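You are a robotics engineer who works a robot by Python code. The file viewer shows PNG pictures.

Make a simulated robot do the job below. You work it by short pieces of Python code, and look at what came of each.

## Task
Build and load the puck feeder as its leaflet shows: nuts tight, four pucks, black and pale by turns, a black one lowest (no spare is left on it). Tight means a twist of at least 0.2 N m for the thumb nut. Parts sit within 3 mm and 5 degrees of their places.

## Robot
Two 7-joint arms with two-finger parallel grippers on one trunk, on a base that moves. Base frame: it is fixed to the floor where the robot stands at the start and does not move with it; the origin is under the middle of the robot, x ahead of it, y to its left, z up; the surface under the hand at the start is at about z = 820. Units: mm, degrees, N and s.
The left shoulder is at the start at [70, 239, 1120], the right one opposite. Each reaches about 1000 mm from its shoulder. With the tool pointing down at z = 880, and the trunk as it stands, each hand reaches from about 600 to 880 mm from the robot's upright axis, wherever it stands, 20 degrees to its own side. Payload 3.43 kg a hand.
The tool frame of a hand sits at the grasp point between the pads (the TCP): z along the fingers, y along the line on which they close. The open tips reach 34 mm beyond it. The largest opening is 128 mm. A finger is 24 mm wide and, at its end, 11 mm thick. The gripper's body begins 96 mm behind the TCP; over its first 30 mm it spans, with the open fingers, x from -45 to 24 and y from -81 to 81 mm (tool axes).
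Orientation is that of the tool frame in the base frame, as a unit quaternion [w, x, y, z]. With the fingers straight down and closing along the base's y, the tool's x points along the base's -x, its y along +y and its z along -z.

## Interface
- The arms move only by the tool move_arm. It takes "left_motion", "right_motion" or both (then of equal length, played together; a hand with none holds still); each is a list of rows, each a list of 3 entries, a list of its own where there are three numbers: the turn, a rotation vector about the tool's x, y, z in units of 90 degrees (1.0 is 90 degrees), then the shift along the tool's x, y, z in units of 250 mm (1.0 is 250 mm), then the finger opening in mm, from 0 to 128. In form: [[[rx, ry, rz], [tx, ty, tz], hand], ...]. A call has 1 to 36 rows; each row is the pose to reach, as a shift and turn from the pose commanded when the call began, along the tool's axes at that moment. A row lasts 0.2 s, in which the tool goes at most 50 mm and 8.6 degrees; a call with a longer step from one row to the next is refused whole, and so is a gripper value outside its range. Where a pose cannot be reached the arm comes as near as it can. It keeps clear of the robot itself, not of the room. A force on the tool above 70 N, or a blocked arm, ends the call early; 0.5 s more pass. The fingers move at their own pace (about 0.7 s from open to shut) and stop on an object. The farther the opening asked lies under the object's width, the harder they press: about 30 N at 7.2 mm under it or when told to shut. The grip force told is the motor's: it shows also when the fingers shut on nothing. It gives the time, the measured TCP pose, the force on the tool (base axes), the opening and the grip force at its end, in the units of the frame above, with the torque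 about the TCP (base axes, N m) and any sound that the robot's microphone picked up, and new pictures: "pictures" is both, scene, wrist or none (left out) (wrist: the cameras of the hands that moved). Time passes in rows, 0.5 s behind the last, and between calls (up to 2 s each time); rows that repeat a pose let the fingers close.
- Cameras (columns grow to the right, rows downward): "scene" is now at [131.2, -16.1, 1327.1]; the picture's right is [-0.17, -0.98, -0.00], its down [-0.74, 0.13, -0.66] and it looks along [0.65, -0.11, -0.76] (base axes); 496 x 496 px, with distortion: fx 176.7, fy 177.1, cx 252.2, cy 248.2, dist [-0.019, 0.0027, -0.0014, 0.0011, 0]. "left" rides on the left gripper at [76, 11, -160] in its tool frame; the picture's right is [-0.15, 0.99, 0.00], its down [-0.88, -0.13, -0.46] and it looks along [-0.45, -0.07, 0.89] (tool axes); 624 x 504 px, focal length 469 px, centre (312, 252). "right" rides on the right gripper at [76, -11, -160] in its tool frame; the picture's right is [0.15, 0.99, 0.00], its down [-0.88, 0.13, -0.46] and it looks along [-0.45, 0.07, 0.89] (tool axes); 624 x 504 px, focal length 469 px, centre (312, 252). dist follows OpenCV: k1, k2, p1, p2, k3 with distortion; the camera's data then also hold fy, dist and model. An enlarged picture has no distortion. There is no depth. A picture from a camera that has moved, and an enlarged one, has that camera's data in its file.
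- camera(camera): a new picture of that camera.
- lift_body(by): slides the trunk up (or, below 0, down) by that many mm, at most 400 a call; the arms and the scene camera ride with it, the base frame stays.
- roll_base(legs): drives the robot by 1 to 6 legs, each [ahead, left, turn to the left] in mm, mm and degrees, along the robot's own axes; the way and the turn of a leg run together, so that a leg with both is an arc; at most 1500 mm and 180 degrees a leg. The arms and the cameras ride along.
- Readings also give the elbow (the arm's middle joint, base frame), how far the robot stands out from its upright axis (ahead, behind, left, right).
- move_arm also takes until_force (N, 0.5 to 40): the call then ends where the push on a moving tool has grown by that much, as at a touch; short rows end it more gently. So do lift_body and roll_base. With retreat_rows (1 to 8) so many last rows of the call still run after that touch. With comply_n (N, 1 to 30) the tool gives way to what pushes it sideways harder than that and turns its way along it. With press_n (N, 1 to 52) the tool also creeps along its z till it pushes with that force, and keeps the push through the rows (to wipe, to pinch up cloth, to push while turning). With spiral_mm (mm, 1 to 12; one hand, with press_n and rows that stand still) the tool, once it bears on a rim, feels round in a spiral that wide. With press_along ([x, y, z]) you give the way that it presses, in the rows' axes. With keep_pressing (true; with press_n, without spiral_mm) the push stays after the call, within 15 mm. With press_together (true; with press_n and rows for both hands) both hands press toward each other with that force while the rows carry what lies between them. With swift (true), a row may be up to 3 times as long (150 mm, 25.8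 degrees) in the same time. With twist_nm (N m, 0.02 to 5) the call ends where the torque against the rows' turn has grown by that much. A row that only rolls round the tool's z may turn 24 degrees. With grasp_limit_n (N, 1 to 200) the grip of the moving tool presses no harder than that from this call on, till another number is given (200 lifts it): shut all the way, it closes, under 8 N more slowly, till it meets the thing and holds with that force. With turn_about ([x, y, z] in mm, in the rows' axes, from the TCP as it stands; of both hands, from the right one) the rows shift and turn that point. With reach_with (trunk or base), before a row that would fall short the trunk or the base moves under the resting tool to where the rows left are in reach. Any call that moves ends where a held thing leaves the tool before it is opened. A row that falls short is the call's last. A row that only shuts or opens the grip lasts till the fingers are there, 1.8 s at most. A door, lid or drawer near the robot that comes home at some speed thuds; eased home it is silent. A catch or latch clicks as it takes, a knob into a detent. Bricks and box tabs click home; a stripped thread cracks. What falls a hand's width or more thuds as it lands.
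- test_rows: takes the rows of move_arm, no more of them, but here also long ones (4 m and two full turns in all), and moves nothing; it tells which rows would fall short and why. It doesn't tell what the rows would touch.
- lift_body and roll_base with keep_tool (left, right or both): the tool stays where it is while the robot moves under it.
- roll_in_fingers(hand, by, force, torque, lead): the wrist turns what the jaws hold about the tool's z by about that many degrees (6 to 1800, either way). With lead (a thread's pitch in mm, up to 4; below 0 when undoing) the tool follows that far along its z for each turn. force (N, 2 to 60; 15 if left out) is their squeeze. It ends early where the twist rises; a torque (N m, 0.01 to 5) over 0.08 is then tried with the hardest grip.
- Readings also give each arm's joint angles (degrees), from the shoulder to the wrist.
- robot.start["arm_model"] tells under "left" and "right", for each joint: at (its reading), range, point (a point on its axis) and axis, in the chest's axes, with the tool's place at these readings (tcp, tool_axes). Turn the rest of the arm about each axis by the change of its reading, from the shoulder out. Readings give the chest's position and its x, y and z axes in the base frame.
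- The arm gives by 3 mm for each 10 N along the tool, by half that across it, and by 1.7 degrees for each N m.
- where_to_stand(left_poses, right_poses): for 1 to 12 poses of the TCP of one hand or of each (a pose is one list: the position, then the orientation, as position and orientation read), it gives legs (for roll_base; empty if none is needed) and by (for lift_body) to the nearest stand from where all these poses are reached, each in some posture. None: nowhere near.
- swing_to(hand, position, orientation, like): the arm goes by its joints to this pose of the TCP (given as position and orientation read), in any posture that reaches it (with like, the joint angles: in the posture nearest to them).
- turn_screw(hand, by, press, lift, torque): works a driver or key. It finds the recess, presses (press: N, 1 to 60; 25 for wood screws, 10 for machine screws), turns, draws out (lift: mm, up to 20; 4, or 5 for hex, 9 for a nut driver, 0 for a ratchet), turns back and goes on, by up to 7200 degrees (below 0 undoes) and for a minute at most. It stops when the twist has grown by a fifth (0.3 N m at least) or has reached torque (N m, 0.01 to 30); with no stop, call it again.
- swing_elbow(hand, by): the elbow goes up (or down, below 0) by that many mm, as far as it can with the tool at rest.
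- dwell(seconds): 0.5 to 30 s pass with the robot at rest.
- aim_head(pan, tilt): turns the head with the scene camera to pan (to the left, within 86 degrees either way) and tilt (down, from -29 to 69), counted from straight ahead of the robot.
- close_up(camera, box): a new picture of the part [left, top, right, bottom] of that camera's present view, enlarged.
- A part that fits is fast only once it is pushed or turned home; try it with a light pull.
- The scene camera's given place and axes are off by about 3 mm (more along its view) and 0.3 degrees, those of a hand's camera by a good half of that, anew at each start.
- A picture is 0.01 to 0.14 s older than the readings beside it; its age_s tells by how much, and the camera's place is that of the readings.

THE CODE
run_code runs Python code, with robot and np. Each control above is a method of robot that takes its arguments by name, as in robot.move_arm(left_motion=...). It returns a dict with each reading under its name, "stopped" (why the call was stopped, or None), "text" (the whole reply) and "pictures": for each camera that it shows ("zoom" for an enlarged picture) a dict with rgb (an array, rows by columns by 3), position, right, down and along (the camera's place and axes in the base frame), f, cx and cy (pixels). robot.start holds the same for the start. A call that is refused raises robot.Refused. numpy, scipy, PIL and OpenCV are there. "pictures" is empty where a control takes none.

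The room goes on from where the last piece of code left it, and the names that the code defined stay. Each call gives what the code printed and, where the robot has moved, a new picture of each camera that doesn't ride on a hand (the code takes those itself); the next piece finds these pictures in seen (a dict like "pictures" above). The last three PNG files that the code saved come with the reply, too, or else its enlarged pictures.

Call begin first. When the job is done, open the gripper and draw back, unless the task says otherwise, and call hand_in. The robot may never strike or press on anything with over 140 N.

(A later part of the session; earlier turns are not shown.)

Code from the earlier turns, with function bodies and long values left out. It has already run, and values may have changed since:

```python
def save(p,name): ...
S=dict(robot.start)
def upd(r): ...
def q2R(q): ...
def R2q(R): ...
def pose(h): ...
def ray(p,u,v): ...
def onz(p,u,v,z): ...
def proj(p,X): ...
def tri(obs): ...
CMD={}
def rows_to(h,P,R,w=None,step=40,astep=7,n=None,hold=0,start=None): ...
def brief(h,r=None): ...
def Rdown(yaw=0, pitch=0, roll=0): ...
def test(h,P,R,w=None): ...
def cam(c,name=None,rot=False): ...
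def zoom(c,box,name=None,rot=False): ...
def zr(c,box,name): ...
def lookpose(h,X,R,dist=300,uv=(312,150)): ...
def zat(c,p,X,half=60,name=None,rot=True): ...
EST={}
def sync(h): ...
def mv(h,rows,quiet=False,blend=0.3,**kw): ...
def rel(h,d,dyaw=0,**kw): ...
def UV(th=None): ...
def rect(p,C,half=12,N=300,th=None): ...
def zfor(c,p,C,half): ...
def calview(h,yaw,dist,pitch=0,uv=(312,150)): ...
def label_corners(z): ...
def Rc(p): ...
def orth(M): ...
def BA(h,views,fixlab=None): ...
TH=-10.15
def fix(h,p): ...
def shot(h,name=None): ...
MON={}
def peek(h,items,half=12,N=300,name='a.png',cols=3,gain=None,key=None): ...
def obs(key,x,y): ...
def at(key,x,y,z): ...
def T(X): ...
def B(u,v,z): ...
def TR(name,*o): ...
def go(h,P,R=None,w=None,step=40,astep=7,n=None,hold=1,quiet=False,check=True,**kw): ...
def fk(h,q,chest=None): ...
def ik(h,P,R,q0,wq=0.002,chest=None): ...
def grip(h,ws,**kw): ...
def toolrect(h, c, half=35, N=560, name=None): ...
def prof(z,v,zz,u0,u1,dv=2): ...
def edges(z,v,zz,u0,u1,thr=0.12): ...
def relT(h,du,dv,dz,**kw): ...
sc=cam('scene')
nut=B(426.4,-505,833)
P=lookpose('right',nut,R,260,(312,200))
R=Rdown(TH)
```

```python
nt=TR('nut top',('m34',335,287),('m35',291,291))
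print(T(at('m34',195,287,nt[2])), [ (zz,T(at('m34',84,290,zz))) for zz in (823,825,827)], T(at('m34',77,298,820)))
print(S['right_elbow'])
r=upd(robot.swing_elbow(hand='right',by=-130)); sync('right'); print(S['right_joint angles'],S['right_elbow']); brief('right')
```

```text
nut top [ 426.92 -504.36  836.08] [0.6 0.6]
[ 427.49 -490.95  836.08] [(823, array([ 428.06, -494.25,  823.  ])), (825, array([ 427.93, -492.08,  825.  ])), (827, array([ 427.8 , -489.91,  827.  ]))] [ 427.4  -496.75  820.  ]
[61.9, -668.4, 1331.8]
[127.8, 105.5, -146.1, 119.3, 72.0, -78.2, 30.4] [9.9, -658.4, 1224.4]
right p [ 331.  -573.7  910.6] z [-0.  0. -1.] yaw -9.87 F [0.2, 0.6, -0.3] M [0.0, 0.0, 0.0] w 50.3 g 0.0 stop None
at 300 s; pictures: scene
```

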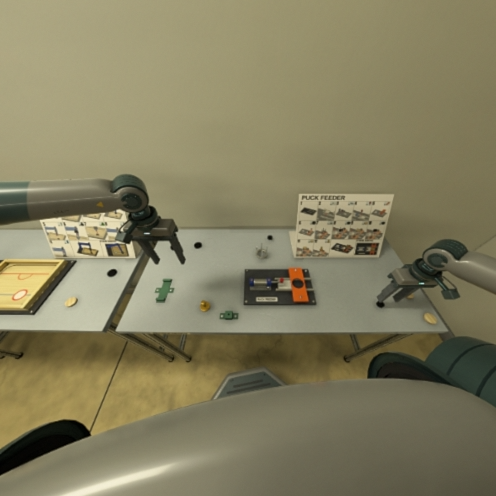

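```python
go('right',[440,-560,940],Rdown(-10)); print(S['right_joint angles'],S['right_elbow'])
go('right',[430,-400,940],Rdown(-10)); print(S['right_joint angles'],S['right_elbow'])
go('right',B(448,-183,940),Rdown(-10),hold=2); print(S['right_joint angles'],S['right_elbow'],S['chest position'])
```

```text
right p [ 437.9 -560.1  939. ] z [-0.  0. -1.] yaw -9.87 F [0.1, -0.7, 0.5] M [0.0, -0.05, -0.04] w 50.3 g 0.0 stop None
[116.3, 84.0, -138.7, 109.6, 84.7, -67.8, 35.4] [139.4, -663.3, 1306.6]
right p [ 429.8 -398.9  940.1] z [-0.  0. -1.] yaw -9.87 F [0.5, 0.2, -0.5] M [-0.04, -0.01, 0.02] w 50.3 g 0.2 stop None
[100.1, 72.4, -123.4, 127.1, 77.5, -69.2, 66.1] [225.7, -640.9, 1304.2]
right p [ 412.4 -257.2  940.7] z [-0.  0. -1.] yaw -10.33 F [0.4, 0.3, -0.1] M [-0.04, 0.02, -0.01] w 50.3 g 0.1 stop None
[92.8, 53.5, -118.1, 135.6, 71.9, -71.1, 95.1] [348.4, -568.1, 1296.7] [5.2, -0.4, 1299.8]
at 306 s; pictures: scene
```

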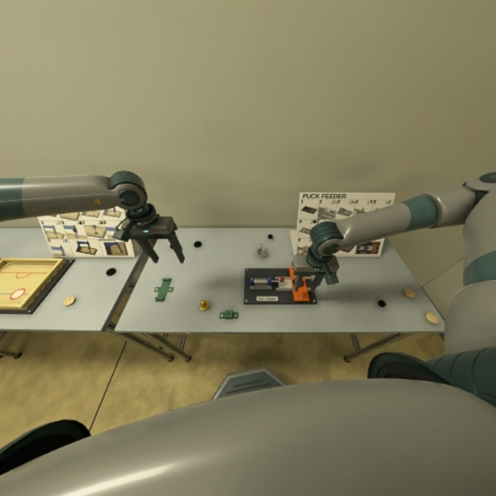

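```python
peek('right',dict(sN=list(B(448.1,-183.2,862))+[12]),N=400,name='b.png')
go('right',[430,-420,930],Rdown(5.85))
go('right',[nt[0],nt[1],900],Rdown(5.85),w=44,hold=0); print(S['right_joint angles'])
go('right',[nt[0],nt[1],858],w=44,step=8,hold=3); print(S['right_joint angles'])
f=toolrect('right',[0,0,22],25,600,'a.png')
```

```text
montage m36 cam [ 335.07 -254.15 1100.32]
right p [ 428.9 -419.2  929.5] z [ 0. -0. -1.] yaw 5.62 F [-0.1, 0.6, 0.5] M [0.05, -0.03, -0.01] w 50.3 g 0.1 stop None
right p [ 332.3 -571.9  898.9] z [ 0.  0. -1.] yaw 5.62 F [0.5, 0.8, 0.4] M [0.02, -0.01, -0.01] w 43.4 g 0.1 stop None
[92.6, 98.2, -120.3, 119.2, 75.0, -66.1, 18.7]
right p [ 330.5 -570.6  857.4] z [ 0. -0. -1.] yaw 5.62 F [0.2, -0.5, -0.6] M [0.01, -0.01, -0.01] w 43.4 g 0.0 stop None
[88.5, 94.5, -124.1, 116.5, 72.0, -58.5, 21.5]
at 311 s; pictures: scene, b.png, a.png
```

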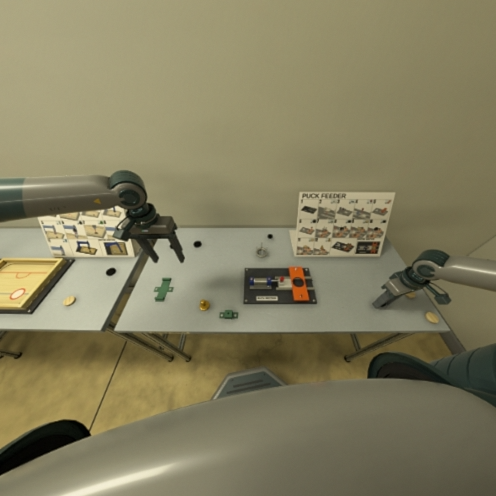

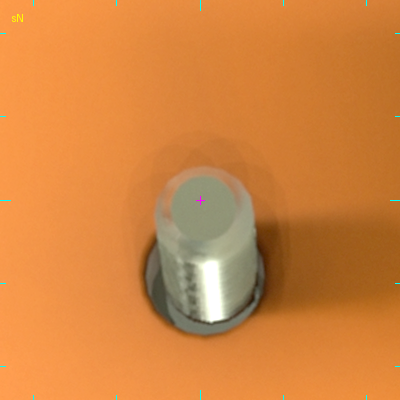

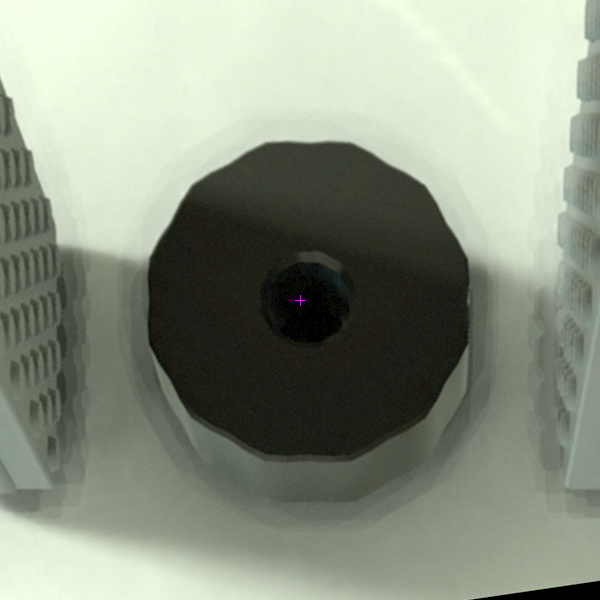

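```python
grip('right',[36,30,20,20])
rel('right',[0,0,30],step=10)
f=toolrect('right',[0,0,22],25,600,'a.png')
go('right',[440,-550,930],Rdown(20))
go('right',[430,-400,935],Rdown(70)); print(S['right_joint angles'])
go('right',B(448.1,-183.2,935),Rdown(150)); print(S['right_joint angles'])
go('right',B(448.1,-183.2,906),step=8,hold=3); print(S['right_joint angles'])
f=toolrect('right',[3,0,44],25,600,'b.png')
```

```text
right p [ 330.5 -570.8  857.7] z [-0. -0. -1.] yaw 5.5 F [0.5, -0.4, 0.6] M [0.0, -0.04, -0.02] w 25.4 g 21.4 stop None
right p [ 329.7 -570.9  886.8] z [-0. -0. -1.] yaw 5.5 F [0.9, 0.2, 0.6] M [0.03, -0.04, 0.0] w 25.4 g 20.6 stop None
right p [ 438.2 -551.6  932. ] z [ 0.  0. -1.] yaw 20.15 F [0.3, -0.3, 0.3] M [0.01, -0.02, -0.02] w 25.4 g 20.7 stop None
right p [ 432.1 -399.1  934.4] z [ 0. -0. -1.] yaw 70.05 F [-0.6, -1.1, -0.7] M [-0.01, 0.03, 0.04] w 25.4 g 20.9 stop None
[87.5, 73.2, -111.6, 126.0, 74.4, -71.2, -14.5]
right p [ 408.2 -257.7  935. ] z [-0. -0. -1.] yaw 149.98 F [-0.6, -0.5, -0.3] M [0.0, 0.02, 0.01] w 25.4 g 21.1 stop None
[89.6, 54.2, -116.1, 135.8, 70.0, -72.3, -65.1]
right p [ 408.6 -258.2  907.8] z [ 0. -0. -1.] yaw 149.98 F [-0.1, -0.5, -0.2] M [0.0, -0.02, 0.01] w 25.4 g 20.8 stop None
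[86.2, 53.5, -117.0, 133.7, 66.4, -70.6, -64.9]
at 322 s; pictures: scene, a.png, b.png
```

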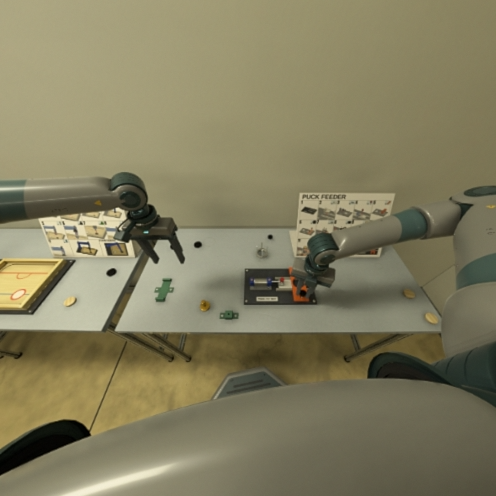

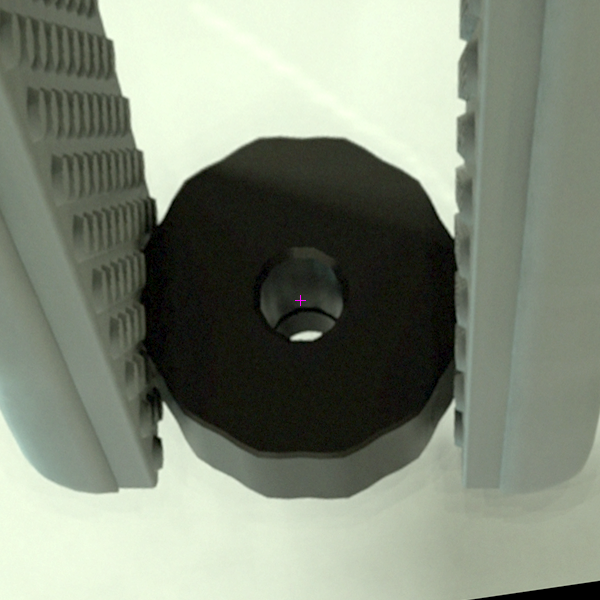

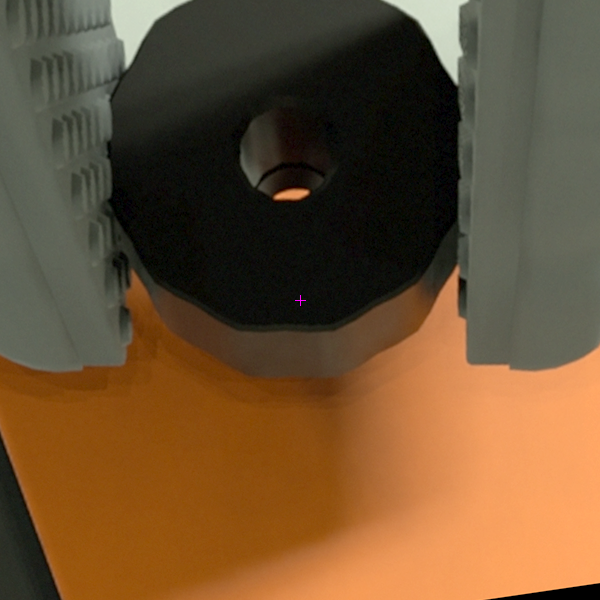

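```python
peek('right',dict(c=list(B(480,-183.2,849.5))+[50]),N=800,name='a.png')
z=MON['m37']['rec'][0][1]; print(T(z['tool'][0]))
```

```text
montage m37 cam [ 479.48 -287.73 1067.21]
[ 447.8  -183.14  906.89]
at 322 s; pictures: a.png
```

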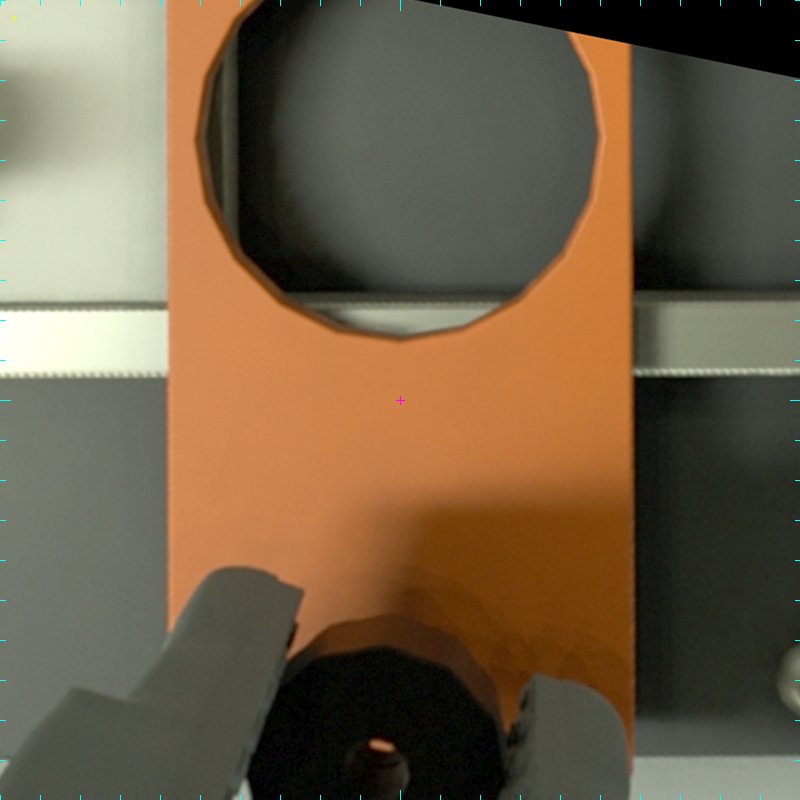

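```python
relT('right',0.1,-0.7,0,hold=1)
r=rel('right',[0,0,-18],step=0.7,hold=0,until_force=3)
print(T(pose('right')[0]))
sc=cam('scene'); zat('scene',sc,B(448,-183,860),42,'b.png',rot=False);
```

```text
right p [ 409.2 -258.8  906. ] z [ 0. -0. -1.] yaw 149.98 F [0.4, -0.4, 0.3] M [0.0, 0.03, -0.02] w 25.4 g 21.2 stop None
  >> stopped in row 14 (right hand) : the force on the tool changed by as much as was asked; the commanded pose now lies on the row's line, as far along as the tool got
right p [ 408.9 -259.4  898.4] z [-0. -0. -1.] yaw 149.98 F [0.4, -0.1, 0.1] M [0.02, -0.03, -0.02] w 25.4 g 21.2 stop stopped in row 14 (right hand): the force on the tool changed by as much as was asked; the commanded pose now lies on the row's line, as far along as the tool got
[ 448.21 -183.28  898.4 ]
at 325 s; pictures: scene, b.png
```

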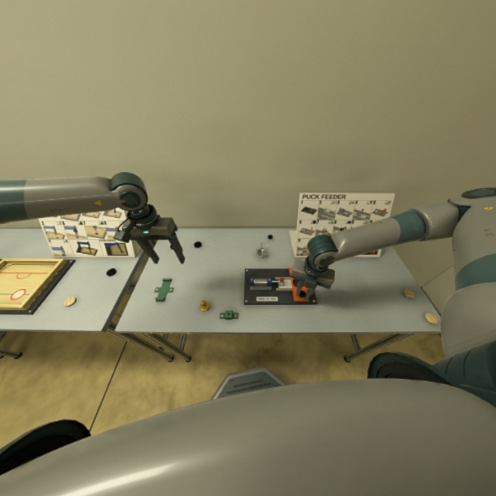

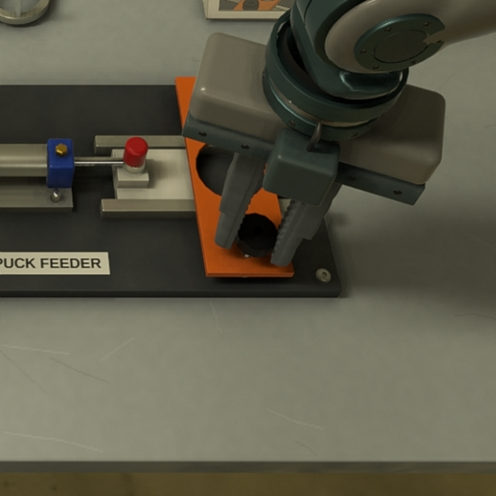

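```python
def turnrows(h,deg,step=10,lead=0.0,w=None):
    n=int(np.ceil(abs(deg)/step)); w=CMD[h+'_w'] if w is None else w
    return [[[0,0,deg*i/n/90],[0,0,lead*deg*i/n/360/250],float(w)] for i in range(1,n+1)]
rows=[[[0,0,0],[0,0,0],20.0]]*4+turnrows('right',216,12)
print(robot.test_rows(right_motion=rows)['text'])
r=mv('right',rows,press_n=4,twist_nm=0.15); print(r['text'])
```

```text
every row is in reach
right p [ 409.1 -259.1  891.6] z [ 0.  0. -1.] yaw -66.17 F [-0.5, 2.4, 3.9] M [0.17, -0.12, 0.03] w 25.4 g 20.8 stop None
time: 330.4
left_position: [544.6, 206.8, 1050.6]
left_orientation: [0.001, 0.086, 0.996, -0.003]
left_force: [-0.2, 0.9, -0.2]
left_moment: [0.0, 0.0, 0.0]
left_width: 79.9
left_gripper_force: 0.1
left_joint angles: [100.2, 43.2, -106.1, 115.5, -87.3, 78.3, -118.8]
left_elbow: [401.5, 508.7, 1351.2]
right_position: [409.1, -259.1, 891.6]
right_orientation: [0.001, 0.546, 0.838, 0.001]
right_force: [-0.5, 2.4, 3.9]
right_moment: [0.17, -0.12, 0.03]
right_width: 25.4
right_gripper_force: 20.8
right_joint angles: [57.0, 56.2, -83.1, 132.4, 62.5, -86.8, 142.0]
right_elbow: [293.0, -578.8, 1157.3]
right joints allow a turn about the tool's z of: [30.0, -330.0]
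trunk travel left (down, up): [-783.0, 157.0]
robot x, y, heading: [-2.4, -2.5, -0.1]
stands out: [592.0, 299.0, 587.0, 649.0]
chest position: [4.8, 1.0, 1302.3]
chest axes: [[1.0, 0.0, -0.0033], [0.0, 1.0, -0.0002], [0.0033, 0.0002, 1.0]]
head pan, tilt: [-9.9, 48.9]
at 330 s; pictures: scene
```

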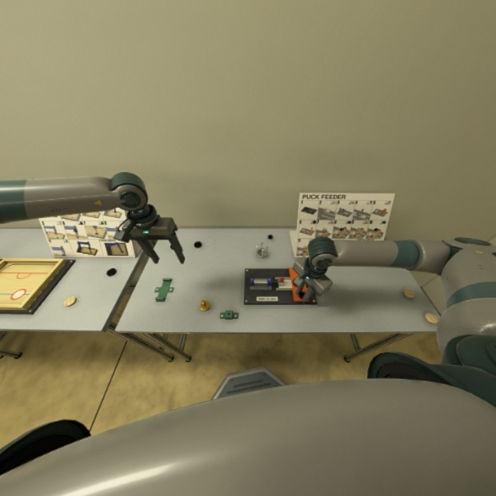

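```python
f=toolrect('right',[0,0,22],25,600,'a.png')
sc=cam('scene'); zat('scene',sc,B(448,-183,860),42,'b.png',rot=False);
```

```text
at 330 s; pictures: a.png, b.png
```

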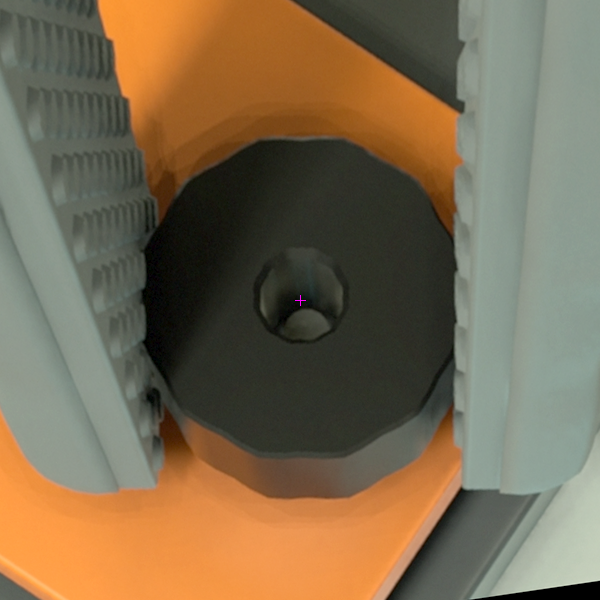

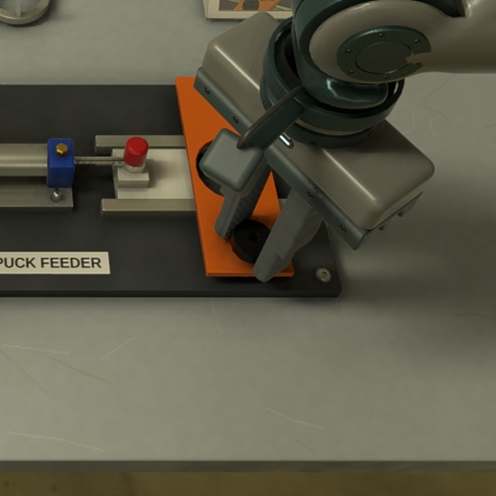

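```python
grip('right',[28,34,36])
mv('right',turnrows('right',-120,15)+[turnrows('right',-120,15)[-1]]*2)
f=toolrect('right',[0,0,22],25,600,'a.png'); print(T(pose('right')[0]))
```

```text
right p [ 409.1 -259.4  891.9] z [ 0.  0. -1.] yaw -66.43 F [0.3, -0.2, 0.1] M [0.01, 0.01, 0.0] w 34.2 g 0.1 stop None
right p [ 408.1 -258.8  890.5] z [-0.  0. -1.] yaw 53.75 F [-0.1, 0.6, -0.4] M [-0.01, -0.01, 0.0] w 36.4 g 0.1 stop None
[ 447.32 -182.83  890.5 ]
at 334 s; pictures: scene, a.png
```

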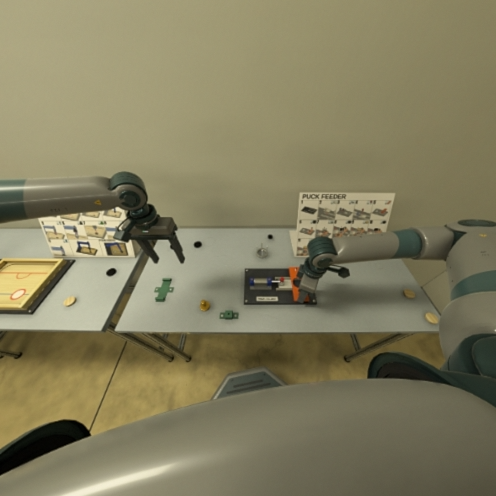

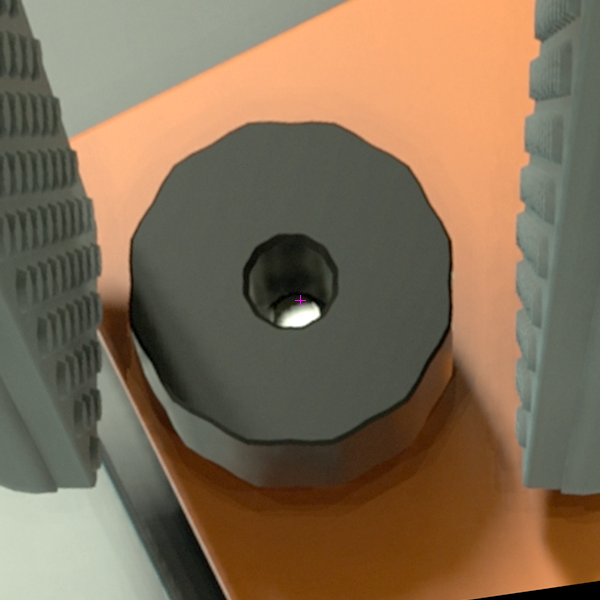

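```python
def tool(h,d,**kw):
    p,R=EST[h]; kw.setdefault('blend',0.0); return go(h,p+R@np.array(d,float),R,**kw)
tool('right',[-0.5,0.75,0],hold=1)
r=upd(robot.roll_in_fingers(hand='right',by=720,force=15,torque=0.35,lead=1.0)); sync('right'); print(r['text'])
f=toolrect('right',[0,0,22],25,600,'a.png'); print(T(pose('right')[0]))
```

```text
right p [ 409.8 -259.4  889. ] z [-0.  0. -1.] yaw 53.75 F [0.0, 0.3, -0.4] M [0.0, 0.01, -0.03] w 36.4 g 0.1 stop None
time: 380.4
left_position: [544.8, 206.3, 1050.5]
left_orientation: [0.001, 0.086, 0.996, -0.003]
left_force: [0.1, 0.5, 0.5]
left_mean force: [0.13, -0.07, 0.22]
left_moment: [0.01, -0.02, 0.01]
left_width: 79.9
left_gripper_force: 0.1
left_joint angles: [100.3, 43.2, -106.0, 115.6, -87.2, 78.4, -118.8]
left_elbow: [397.3, 507.0, 1349.7]
right_position: [409.3, -258.2, 887.1]
right_orientation: [-0.006, -0.452, 0.892, 0.001]
right_force: [0.5, 0.0, -0.4]
right_mean force: [-0.41, 0.25, -0.13]
right_moment: [-0.02, -0.02, -0.03]
right_width: 40.6
right_gripper_force: 0.2
right_joint angles: [46.6, 54.2, -69.8, 131.7, 61.5, -94.0, 18.3]
right_elbow: [277.7, -568.0, 1118.5]
trunk travel left (down, up): [-781.0, 159.0]
robot x, y, heading: [-2.4, -2.5, -0.1]
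stands out: [593.0, 299.0, 587.0, 647.0]
chest position: [4.0, -0.3, 1300.2]
chest axes: [[1.0, 0.0, -0.0036], [0.0, 1.0, 0.0003], [0.0036, -0.0003, 1.0]]
head pan, tilt: [-9.9, 48.9]
fingers rolled: 720.0
strokes: 6
[ 448.4  -182.03  887.1 ]
at 380 s; pictures: scene, a.png
```

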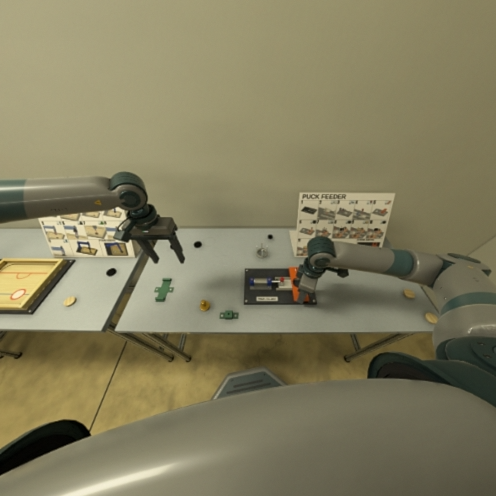

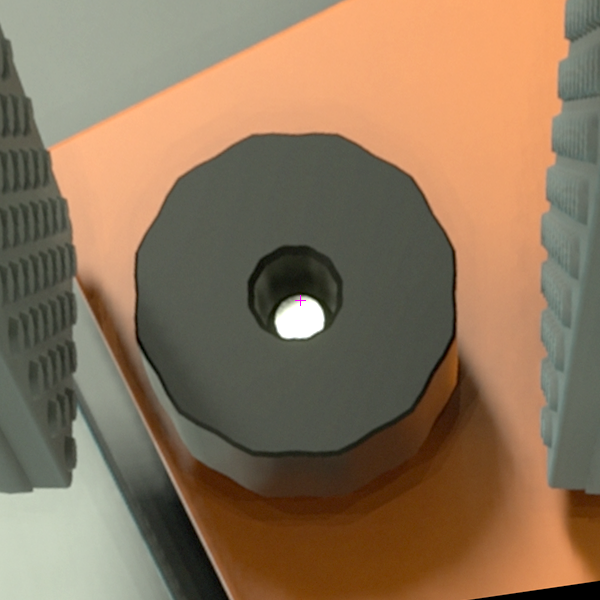

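```python
tool('right',[-0.1,0.3,-1.5],hold=1)
r=upd(robot.roll_in_fingers(hand='right',by=1260,force=15,torque=0.35,lead=1.0)); sync('right'); print(r['text'][r['text'].find('right_position'):])
print(r['stopped'])
f=toolrect('right',[0,0,22],25,600,'a.png'); print(T(pose('right')[0]))
```

```text
right p [ 409.4 -259.   889.6] z [-0.01 -0.   -1.  ] yaw 53.75 F [0.6, -0.1, -0.2] M [0.01, -0.02, 0.0] w 35.4 g 0.0 stop None
right_position: [410.1, -258.6, 890.5]
right_orientation: [-0.008, 0.519, 0.854, -0.005]
right_force: [0.1, 0.4, -0.2]
right_mean force: [0.15, -0.14, -0.19]
right_moment: [-0.02, -0.02, 0.0]
right_width: 40.7
right_gripper_force: 0.2
right_joint angles: [25.9, 44.8, -41.3, 131.6, 55.7, -111.3, 123.9]
right_elbow: [228.2, -527.1, 1026.8]
trunk travel left (down, up): [-782.0, 158.0]
robot x, y, heading: [-2.4, -2.5, -0.1]
stands out: [593.0, 299.0, 587.0, 611.0]
chest position: [3.8, -0.2, 1300.2]
chest axes: [[1.0, 0.0, -0.0035], [0.0, 1.0, 0.0001], [0.0035, -0.0001, 1.0]]
head pan, tilt: [-9.9, 48.9]
fingers rolled: 640.0
strokes: 6
stopped: it turns too hard, or the strokes slip, at about 0.30 N m
it turns too hard, or the strokes slip, at about 0.30 N m
[ 449.25 -182.28  890.5 ]
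at 427 s; pictures: scene, a.png
```

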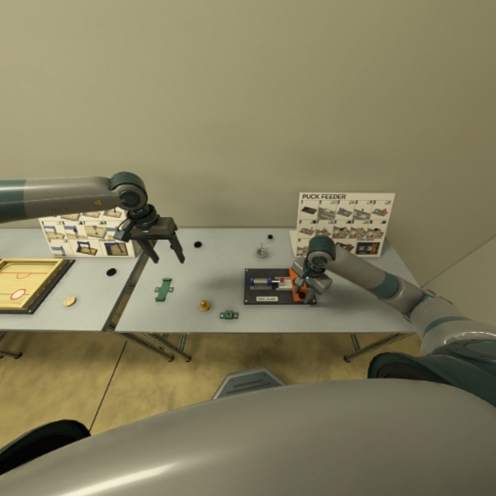

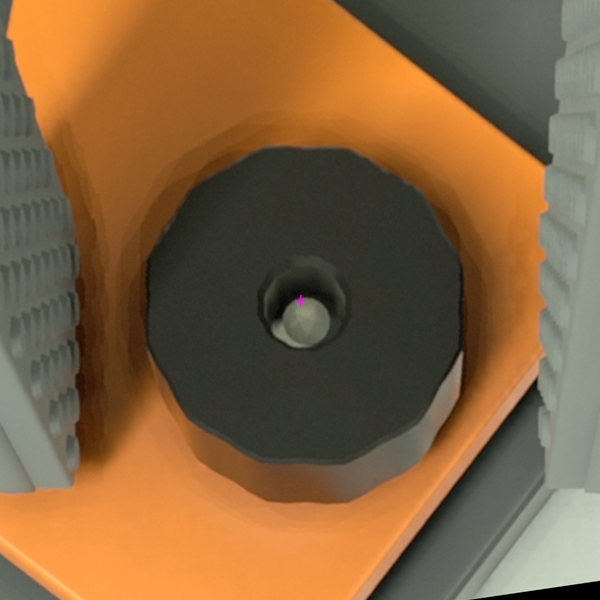

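```python
r=upd(robot.swing_elbow(hand='right',by=120)); sync('right'); print(S['right_joint angles'],S['right_elbow'])
tool('right',[0,0,1.5],hold=1)
f=toolrect('right',[0,0,22],25,600,'a.png')
grip('right',[32,27,14,14])
for i in range(6):
    mv('right',turnrows('right',1.0,0.5)+[turnrows('right',1.0,0.5)[-1]],blend=0)
    if abs(S['right_moment'][2])>0.27: break
f=toolrect('right',[0,0,22],25,600,'b.png')
```

```text
[50.9, 55.0, -75.1, 131.6, 62.7, -91.3, 136.0] [288.8, -572.1, 1135.3]
right p [ 409.3 -259.3  888.1] z [-0.02 -0.   -1.  ] yaw -62.68 F [-0.4, 0.6, 0.1] M [0.0, 0.0, -0.01] w 36.3 g 0.0 stop None
right p [ 409.4 -259.3  888.3] z [-0.02 -0.   -1.  ] yaw -62.68 F [0.3, 0.5, 0.1] M [0.01, -0.04, -0.04] w 25.4 g 29.8 stop None
right p [ 409.4 -259.4  888.3] z [-0.02  0.   -1.  ] yaw -63.09 F [0.2, -0.5, -0.2] M [0.02, -0.05, 0.22] w 25.4 g 29.9 stop None
right p [ 409.4 -259.4  888.3] z [-0.02  0.01 -1.  ] yaw -64.53 F [0.1, -0.1, -0.1] M [0.06, 0.06, 0.18] w 25.4 g 30.0 stop None
right p [ 409.3 -259.3  888.3] z [-0.01 -0.   -1.  ] yaw -65.25 F [0.4, -0.4, 0.5] M [-0.1, 0.0, 0.15] w 25.4 g 29.9 stop None
right p [ 409.3 -259.3  888.3] z [-0.02  0.   -1.  ] yaw -65.92 F [-0.1, -0.1, 0.1] M [0.07, -0.09, 0.28] w 25.4 g 29.8 stop None
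at 433 s; pictures: scene, a.png, b.png
```

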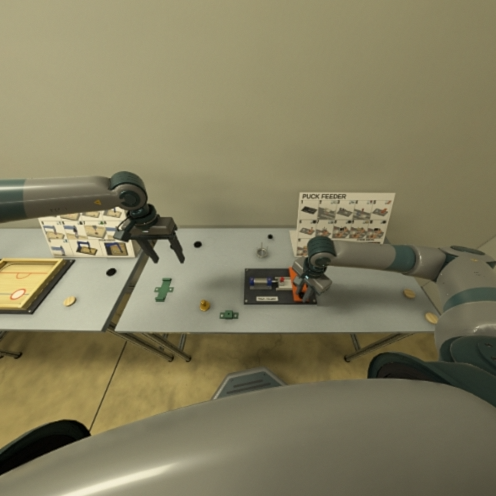

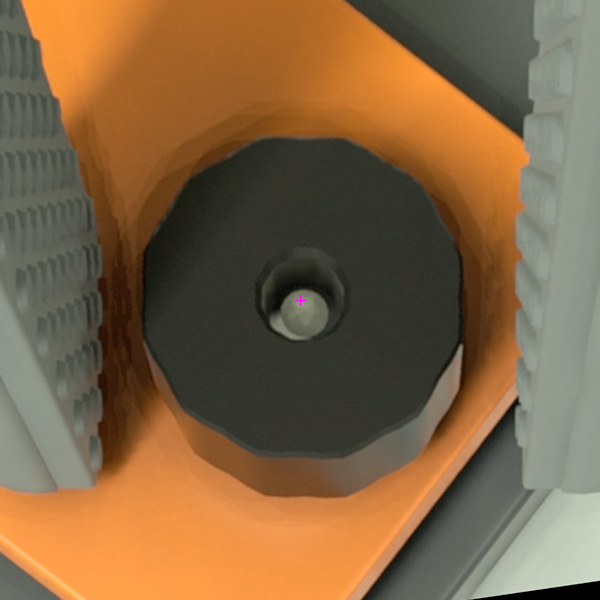

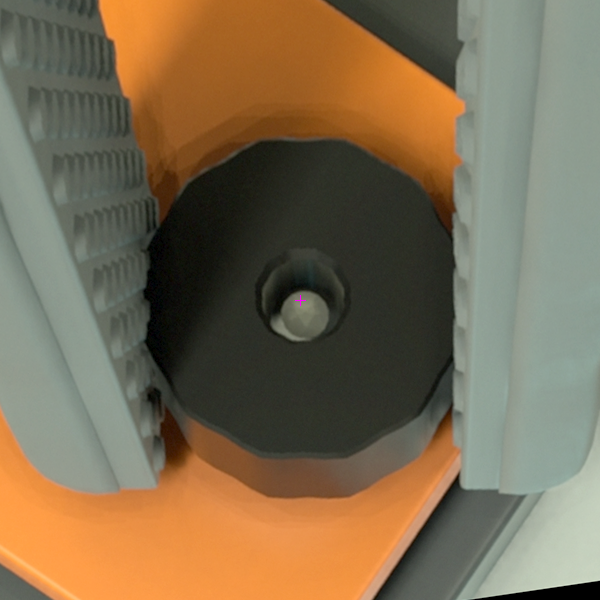

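```python
def tighten(h,target=0.36,step=1.5,nmax=10):
    for i in range(nmax):
        rows=turnrows(h,step,0.5); mv(h,rows+[rows[-1]],blend=0,quiet=True)
        ms=[S[h+'_moment'][2]]
        for k in range(2):
            upd(robot.dwell(seconds=0.5)); ms.append(S[h+'_moment'][2])
        R=pose(h)[1]; print(round(np.degrees(np.arctan2(-R[1,0],-R[0,0])),2),ms,S[h+'_mean force'],S[h+'_width'],S[h+'_joint angles'][6],[ (k,S[k]) for k in S if k in('sound','sounds')])
        if np.mean(ms)>target: break
tighten('right')
f=toolrect('right',[0,0,22],25,600,'b.png')
```

```text
-67.99 [0.25, 0.16, 0.11] [0.41, 0.48, 0.37] 25.4 141.3 []
-69.55 [0.25, 0.11, 0.07] [-0.7, 0.19, -0.09] 25.4 142.9 []
-71.04 [0.27, 0.12, 0.12] [-0.71, 0.31, -0.57] 25.4 144.4 []
-72.76 [0.28, 0.11, 0.09] [-0.53, -0.08, 0.22] 25.4 146.0 []
-73.9 [0.26, 0.12, 0.08] [-0.04, -0.23, 0.06] 25.4 147.3 []
-75.46 [0.3, 0.14, 0.07] [0.11, -0.04, 2.74] 25.4 148.7 []
-76.93 [0.3, 0.14, 0.11] [-3.02, 0.39, 0.23] 25.4 150.0 []
-78.56 [0.3, 0.16, 0.11] [-0.67, -2.54, 2.98] 25.4 151.7 []
-80.02 [0.28, 0.15, 0.1] [0.33, 0.28, 0.04] 25.4 152.9 []
-81.4 [0.27, 0.15, 0.11] [2.84, 0.04, 0.16] 25.4 154.4 []
at 453 s; pictures: scene, b.png
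```

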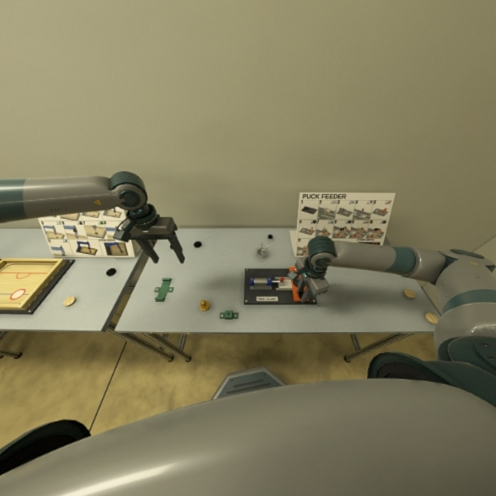

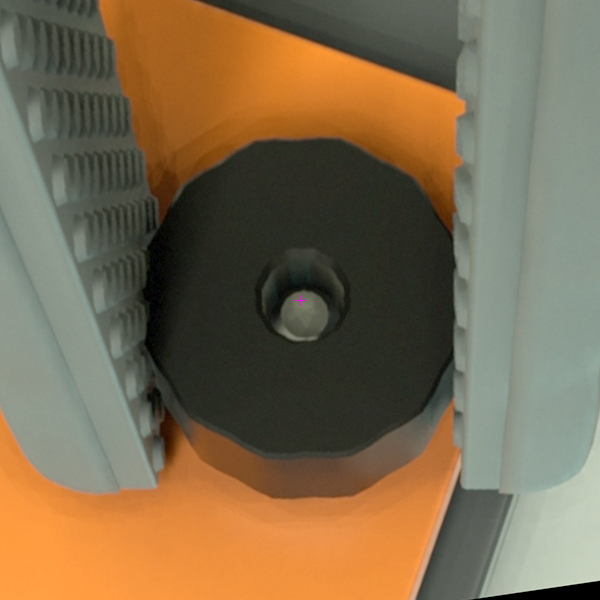

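```python
upd(robot.dwell(seconds=2)); brief('right')
r=mv('right',turnrows('right',4.5,0.3),twist_nm=0.3,blend=0); print(r['text'][r['text'].find('right_position'):])
```

```text
right p [ 409.2 -259.4  888.3] z [-0.01  0.   -1.  ] yaw -81.56 F [3.1, 0.3, -0.2] M [0.02, -0.07, 0.09] w 25.4 g 29.7 stop None
right p [ 409.3 -259.3  888.3] z [-0.02 -0.   -1.  ] yaw -85.7 F [-0.1, -0.4, -0.9] M [0.06, -0.02, 0.18] w 25.4 g 29.5 stop None
right_position: [409.3, -259.3, 888.3]
right_orientation: [-0.006, 0.68, 0.733, -0.006]
right_force: [-0.1, -0.4, -0.9]
right_moment: [0.06, -0.02, 0.18]
right_width: 25.4
right_gripper_force: 29.5
right_joint angles: [48.8, 54.8, -72.5, 131.7, 62.3, -92.4, 158.4]
right_elbow: [280.5, -570.1, 1127.1]
right joints allow a turn about the tool's z of: [20.0, -340.0]
trunk travel left (down, up): [-782.0, 158.0]
robot x, y, heading: [-2.4, -2.5, -0.1]
stands out: [593.0, 299.0, 587.0, 648.0]
chest position: [5.1, -0.8, 1300.7]
chest axes: [[1.0, 0.0, -0.0036], [0.0, 1.0, 0.0002], [0.0036, -0.0002, 1.0]]
head pan, tilt: [-9.9, 48.9]
at 460 s; pictures: scene
```

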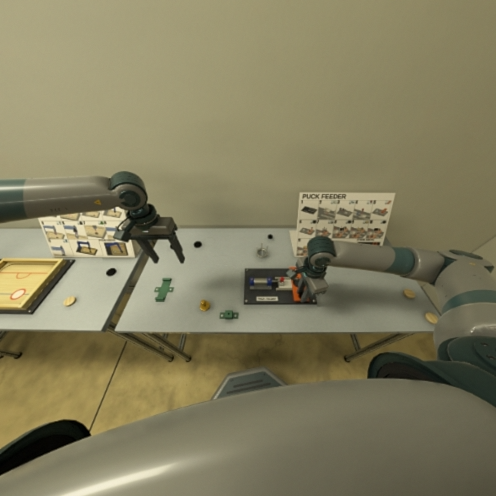

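```python
grip('right',[28,34,36])
go('right',EST['right'][0],Rdown(-85.7+60),astep=8,hold=2)
f=toolrect('right',[0,0,22],25,600,'a.png')
grip('right',[32,27,14,14])
upd(robot.dwell(seconds=1)); brief('right')
r=mv('right',turnrows('right',12,1.5),twist_nm=0.3,blend=0)
f=toolrect('right',[0,0,22],25,600,'b.png')
```

```text
right p [ 408.9 -257.6  886.7] z [-0.02  0.   -1.  ] yaw -86.27 F [0.2, 0.2, -0.4] M [0.03, 0.0, 0.0] w 35.8 g 0.1 stop None
right p [ 410.1 -260.5  887.6] z [-0. -0. -1.] yaw -25.77 F [-0.1, -0.1, 0.6] M [-0.02, -0.02, -0.03] w 35.8 g 0.2 stop None
right p [ 410.5 -260.7  888. ] z [-0. -0. -1.] yaw -25.77 F [-1.7, -0.3, 0.3] M [0.12, -0.07, 0.01] w 25.1 g 30.2 stop None
right p [ 410.5 -260.8  888. ] z [ 0.  0. -1.] yaw -25.54 F [-1.2, 0.3, -0.3] M [0.1, -0.05, 0.0] w 25.1 g 30.5 stop None
  >> stopped in row 3 (right hand) : the torque grew by the amount asked; the commanded pose is now the measured one
right p [ 410.5 -260.9  888. ] z [ 0.  0. -1.] yaw -27.77 F [-1.7, 0.0, -0.3] M [0.0, -0.02, -0.17] w 25.1 g 30.5 stop stopped in row 3 (right hand): the torque grew by the amount asked; the commanded pose is now the measured one
at 467 s; pictures: scene, a.png, b.png
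```

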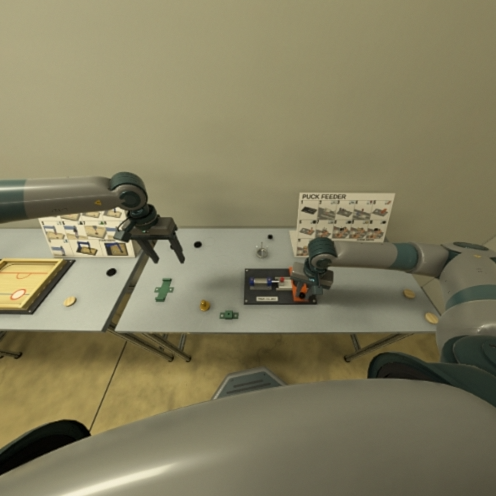

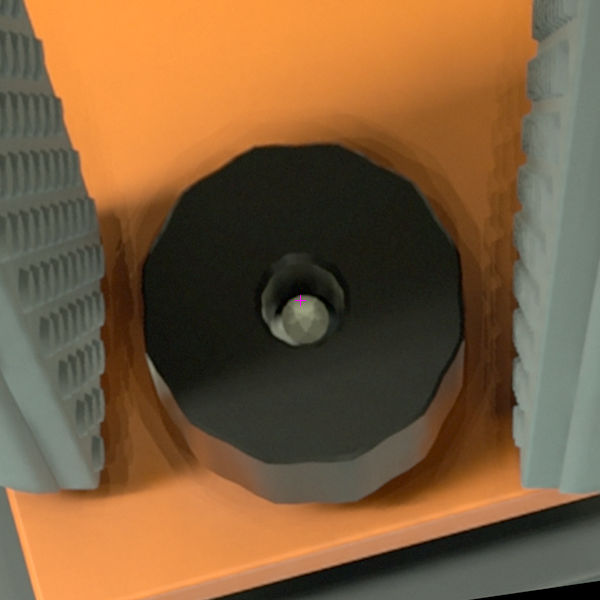

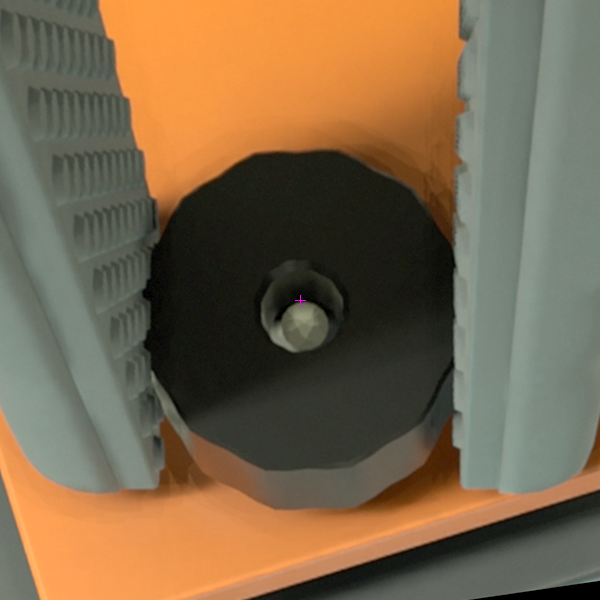

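```python
upd(robot.dwell(seconds=2)); brief('right')
r=mv('right',turnrows('right',24,1.0),twist_nm=0.42,blend=0)
```

```text
right p [ 410.5 -260.9  888. ] z [-0.  0. -1.] yaw -27.41 F [0.6, 0.5, -0.6] M [0.04, -0.02, 0.03] w 25.1 g 30.4 stop None
right p [ 410.2 -261.   887.9] z [ 0.  0. -1.] yaw -50.57 F [-1.4, -1.1, -0.3] M [0.02, -0.01, 0.35] w 25.2 g 29.6 stop None
at 475 s; pictures: scene
```

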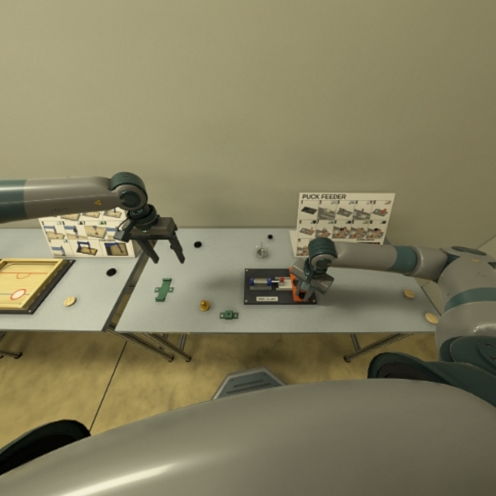

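```python
f=toolrect('right',[0,0,22],25,400,'b.png')
upd(robot.dwell(seconds=1.5))
grip('right',[28,34,40])
rel('right',[0,0,75],step=15)
go('right',B(560,-75,965),Rdown(-25)); print(S['right_joint angles'],S['right_elbow'])
go('right',B(760,-75,960),Rdown(-25),step=30); print(S['right_joint angles'],T(S['right_elbow']))
go('right',B(801.8,-81,915),w=46,step=15,hold=3); print(S['right_joint angles'],T(S['right_elbow']))
peek('right',dict(n=list(B(801.8,-81,836))+[30]),N=600,name='a.png')
```

```text
right p [ 408.9 -260.1  888.5] z [ 0.  0. -1.] yaw -51.18 F [0.0, 0.2, -0.4] M [0.01, 0.0, 0.01] w 39.9 g 0.1 stop None
right p [ 410.5 -260.1  961.8] z [ 0.  0. -1.] yaw -51.18 F [0.3, -0.2, -0.5] M [0.01, -0.02, -0.05] w 39.9 g 0.0 stop None
right p [ 535.2 -170.9  963.8] z [-0. -0. -1.] yaw -24.6 F [0.3, -0.7, 0.1] M [-0.03, -0.04, -0.01] w 39.9 g 0.1 stop None
[66.6, 38.3, -74.5, 114.3, 73.3, -97.9, 97.0] [400.6, -479.2, 1167.1]
right p [ 734.7 -204.6  960.1] z [-0. -0. -1.] yaw -24.6 F [0.0, -0.5, -0.5] M [0.03, 0.01, 0.01] w 39.9 g 0.1 stop None
[73.7, 26.2, -74.9, 69.1, 73.5, -91.8, 65.3] [ 516.54 -312.97 1200.4 ]
right p [ 774.9 -218.4  915.6] z [-0. -0. -1.] yaw -24.6 F [-0.1, 0.1, 0.3] M [-0.04, -0.01, 0.0] w 46.0 g 0.0 stop None
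[72.4, 20.6, -75.1, 52.6, 71.7, -86.7, 55.0] [ 517.32 -274.23 1185.  ]
montage m38 cam [ 702.07 -196.62 1075.71]
at 486 s; pictures: scene, b.png, a.png
```

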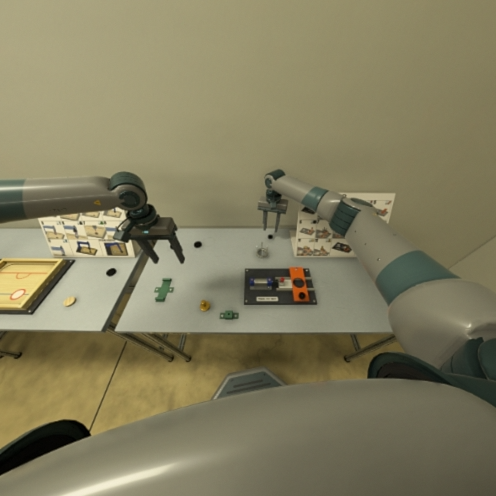

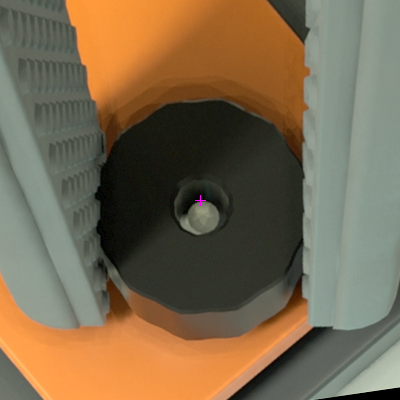

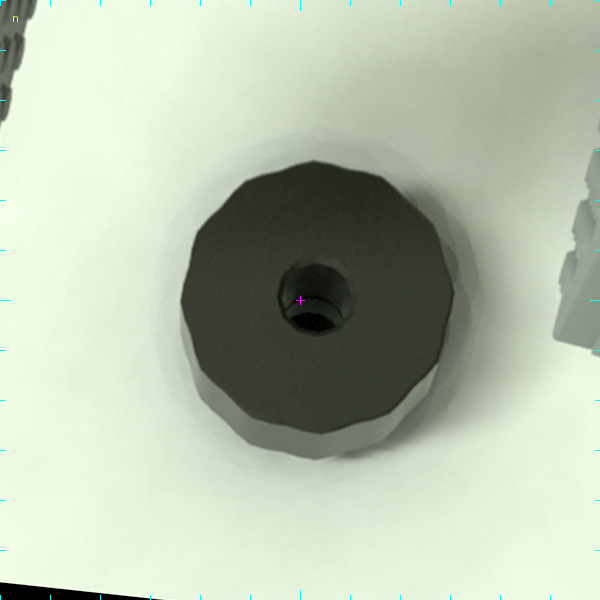

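```python
nt=at('m38',317.5,297,836); print(T(nt))
go('right',[nt[0],nt[1],880],Rdown(-23.55),w=44,step=15,hold=0)
go('right',[nt[0],nt[1],858],w=44,step=8,hold=3); print(S['right_joint angles'])
f=toolrect('right',[0,0,22],25,600,'a.png')
```

```text
[802.1  -82.75 836.  ]
right p [ 774.4 -220.2  879.5] z [-0.  0. -1.] yaw -23.32 F [0.1, 0.2, 0.5] M [0.0, -0.02, -0.04] w 44.0 g 0.0 stop None
right p [ 775.1 -222.1  857.3] z [-0.  0. -1.] yaw -23.32 F [0.5, 0.2, 0.1] M [0.01, -0.02, 0.0] w 44.0 g 0.1 stop None
[68.5, 18.4, -75.0, 46.5, 69.8, -81.4, 50.2]
at 488 s; pictures: scene, a.png
```

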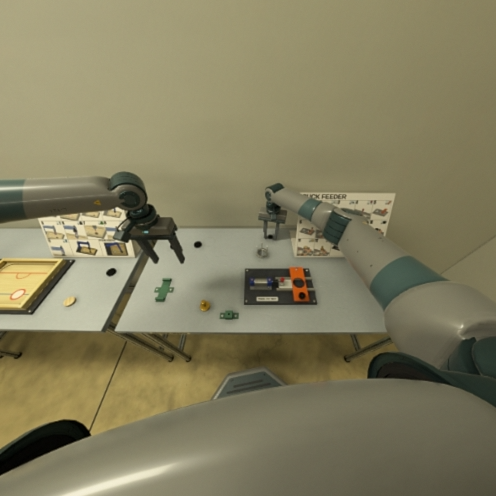

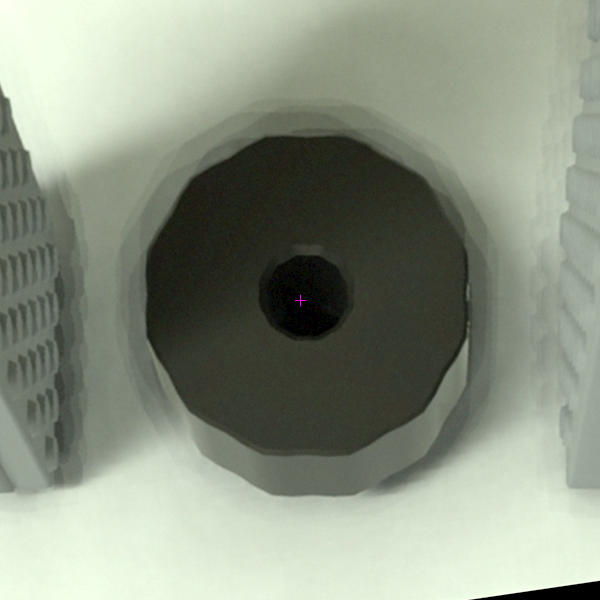

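```python
grip('right',[36,30,20,20])
rel('right',[0,0,30],step=10)
f=toolrect('right',[0,0,22],25,600,'a.png')
rel('right',[0,0,70],step=20)
go('right',B(620,-85,958),Rdown(-10),step=30)
go('right',B(578.8,-183.4,950),Rdown(150)); print(S['right_joint angles'])
go('right',B(578.8,-183.4,945),hold=2)
f=toolrect('right',[3,0,945-862],22,600,'b.png')
```

```text
right p [ 775.  -221.7  857.4] z [ 0. -0. -1.] yaw -23.18 F [0.2, -0.1, 0.0] M [-0.04, 0.02, 0.04] w 25.2 g 21.1 stop None
right p [ 773.9 -220.6  888. ] z [ 0. -0. -1.] yaw -23.18 F [-0.1, 0.0, 0.2] M [0.0, -0.02, -0.02] w 25.2 g 21.0 stop None
right p [ 774.8 -222.4  959. ] z [-0. -0. -1.] yaw -23.07 F [-0.1, 0.1, 1.0] M [-0.01, 0.0, 0.01] w 25.2 g 20.8 stop None
right p [ 594.  -191.4  958.2] z [-0. -0. -1.] yaw -9.98 F [-0.1, 0.3, 0.0] M [0.01, -0.01, -0.02] w 25.2 g 20.5 stop None
right p [ 537.4 -282.3  949.7] z [ 0.01  0.   -1.  ] yaw 150.2 F [0.3, 0.5, -0.1] M [-0.01, 0.01, 0.02] w 25.2 g 21.0 stop None
[74.4, 52.9, -87.4, 114.1, 76.9, -84.6, -88.5]
right p [ 538.7 -282.   944.9] z [ 0.  0. -1.] yaw 150.09 F [0.0, -0.1, -0.1] M [0.0, -0.03, -0.01] w 25.2 g 21.0 stop None
at 500 s; pictures: scene, a.png, b.png
```

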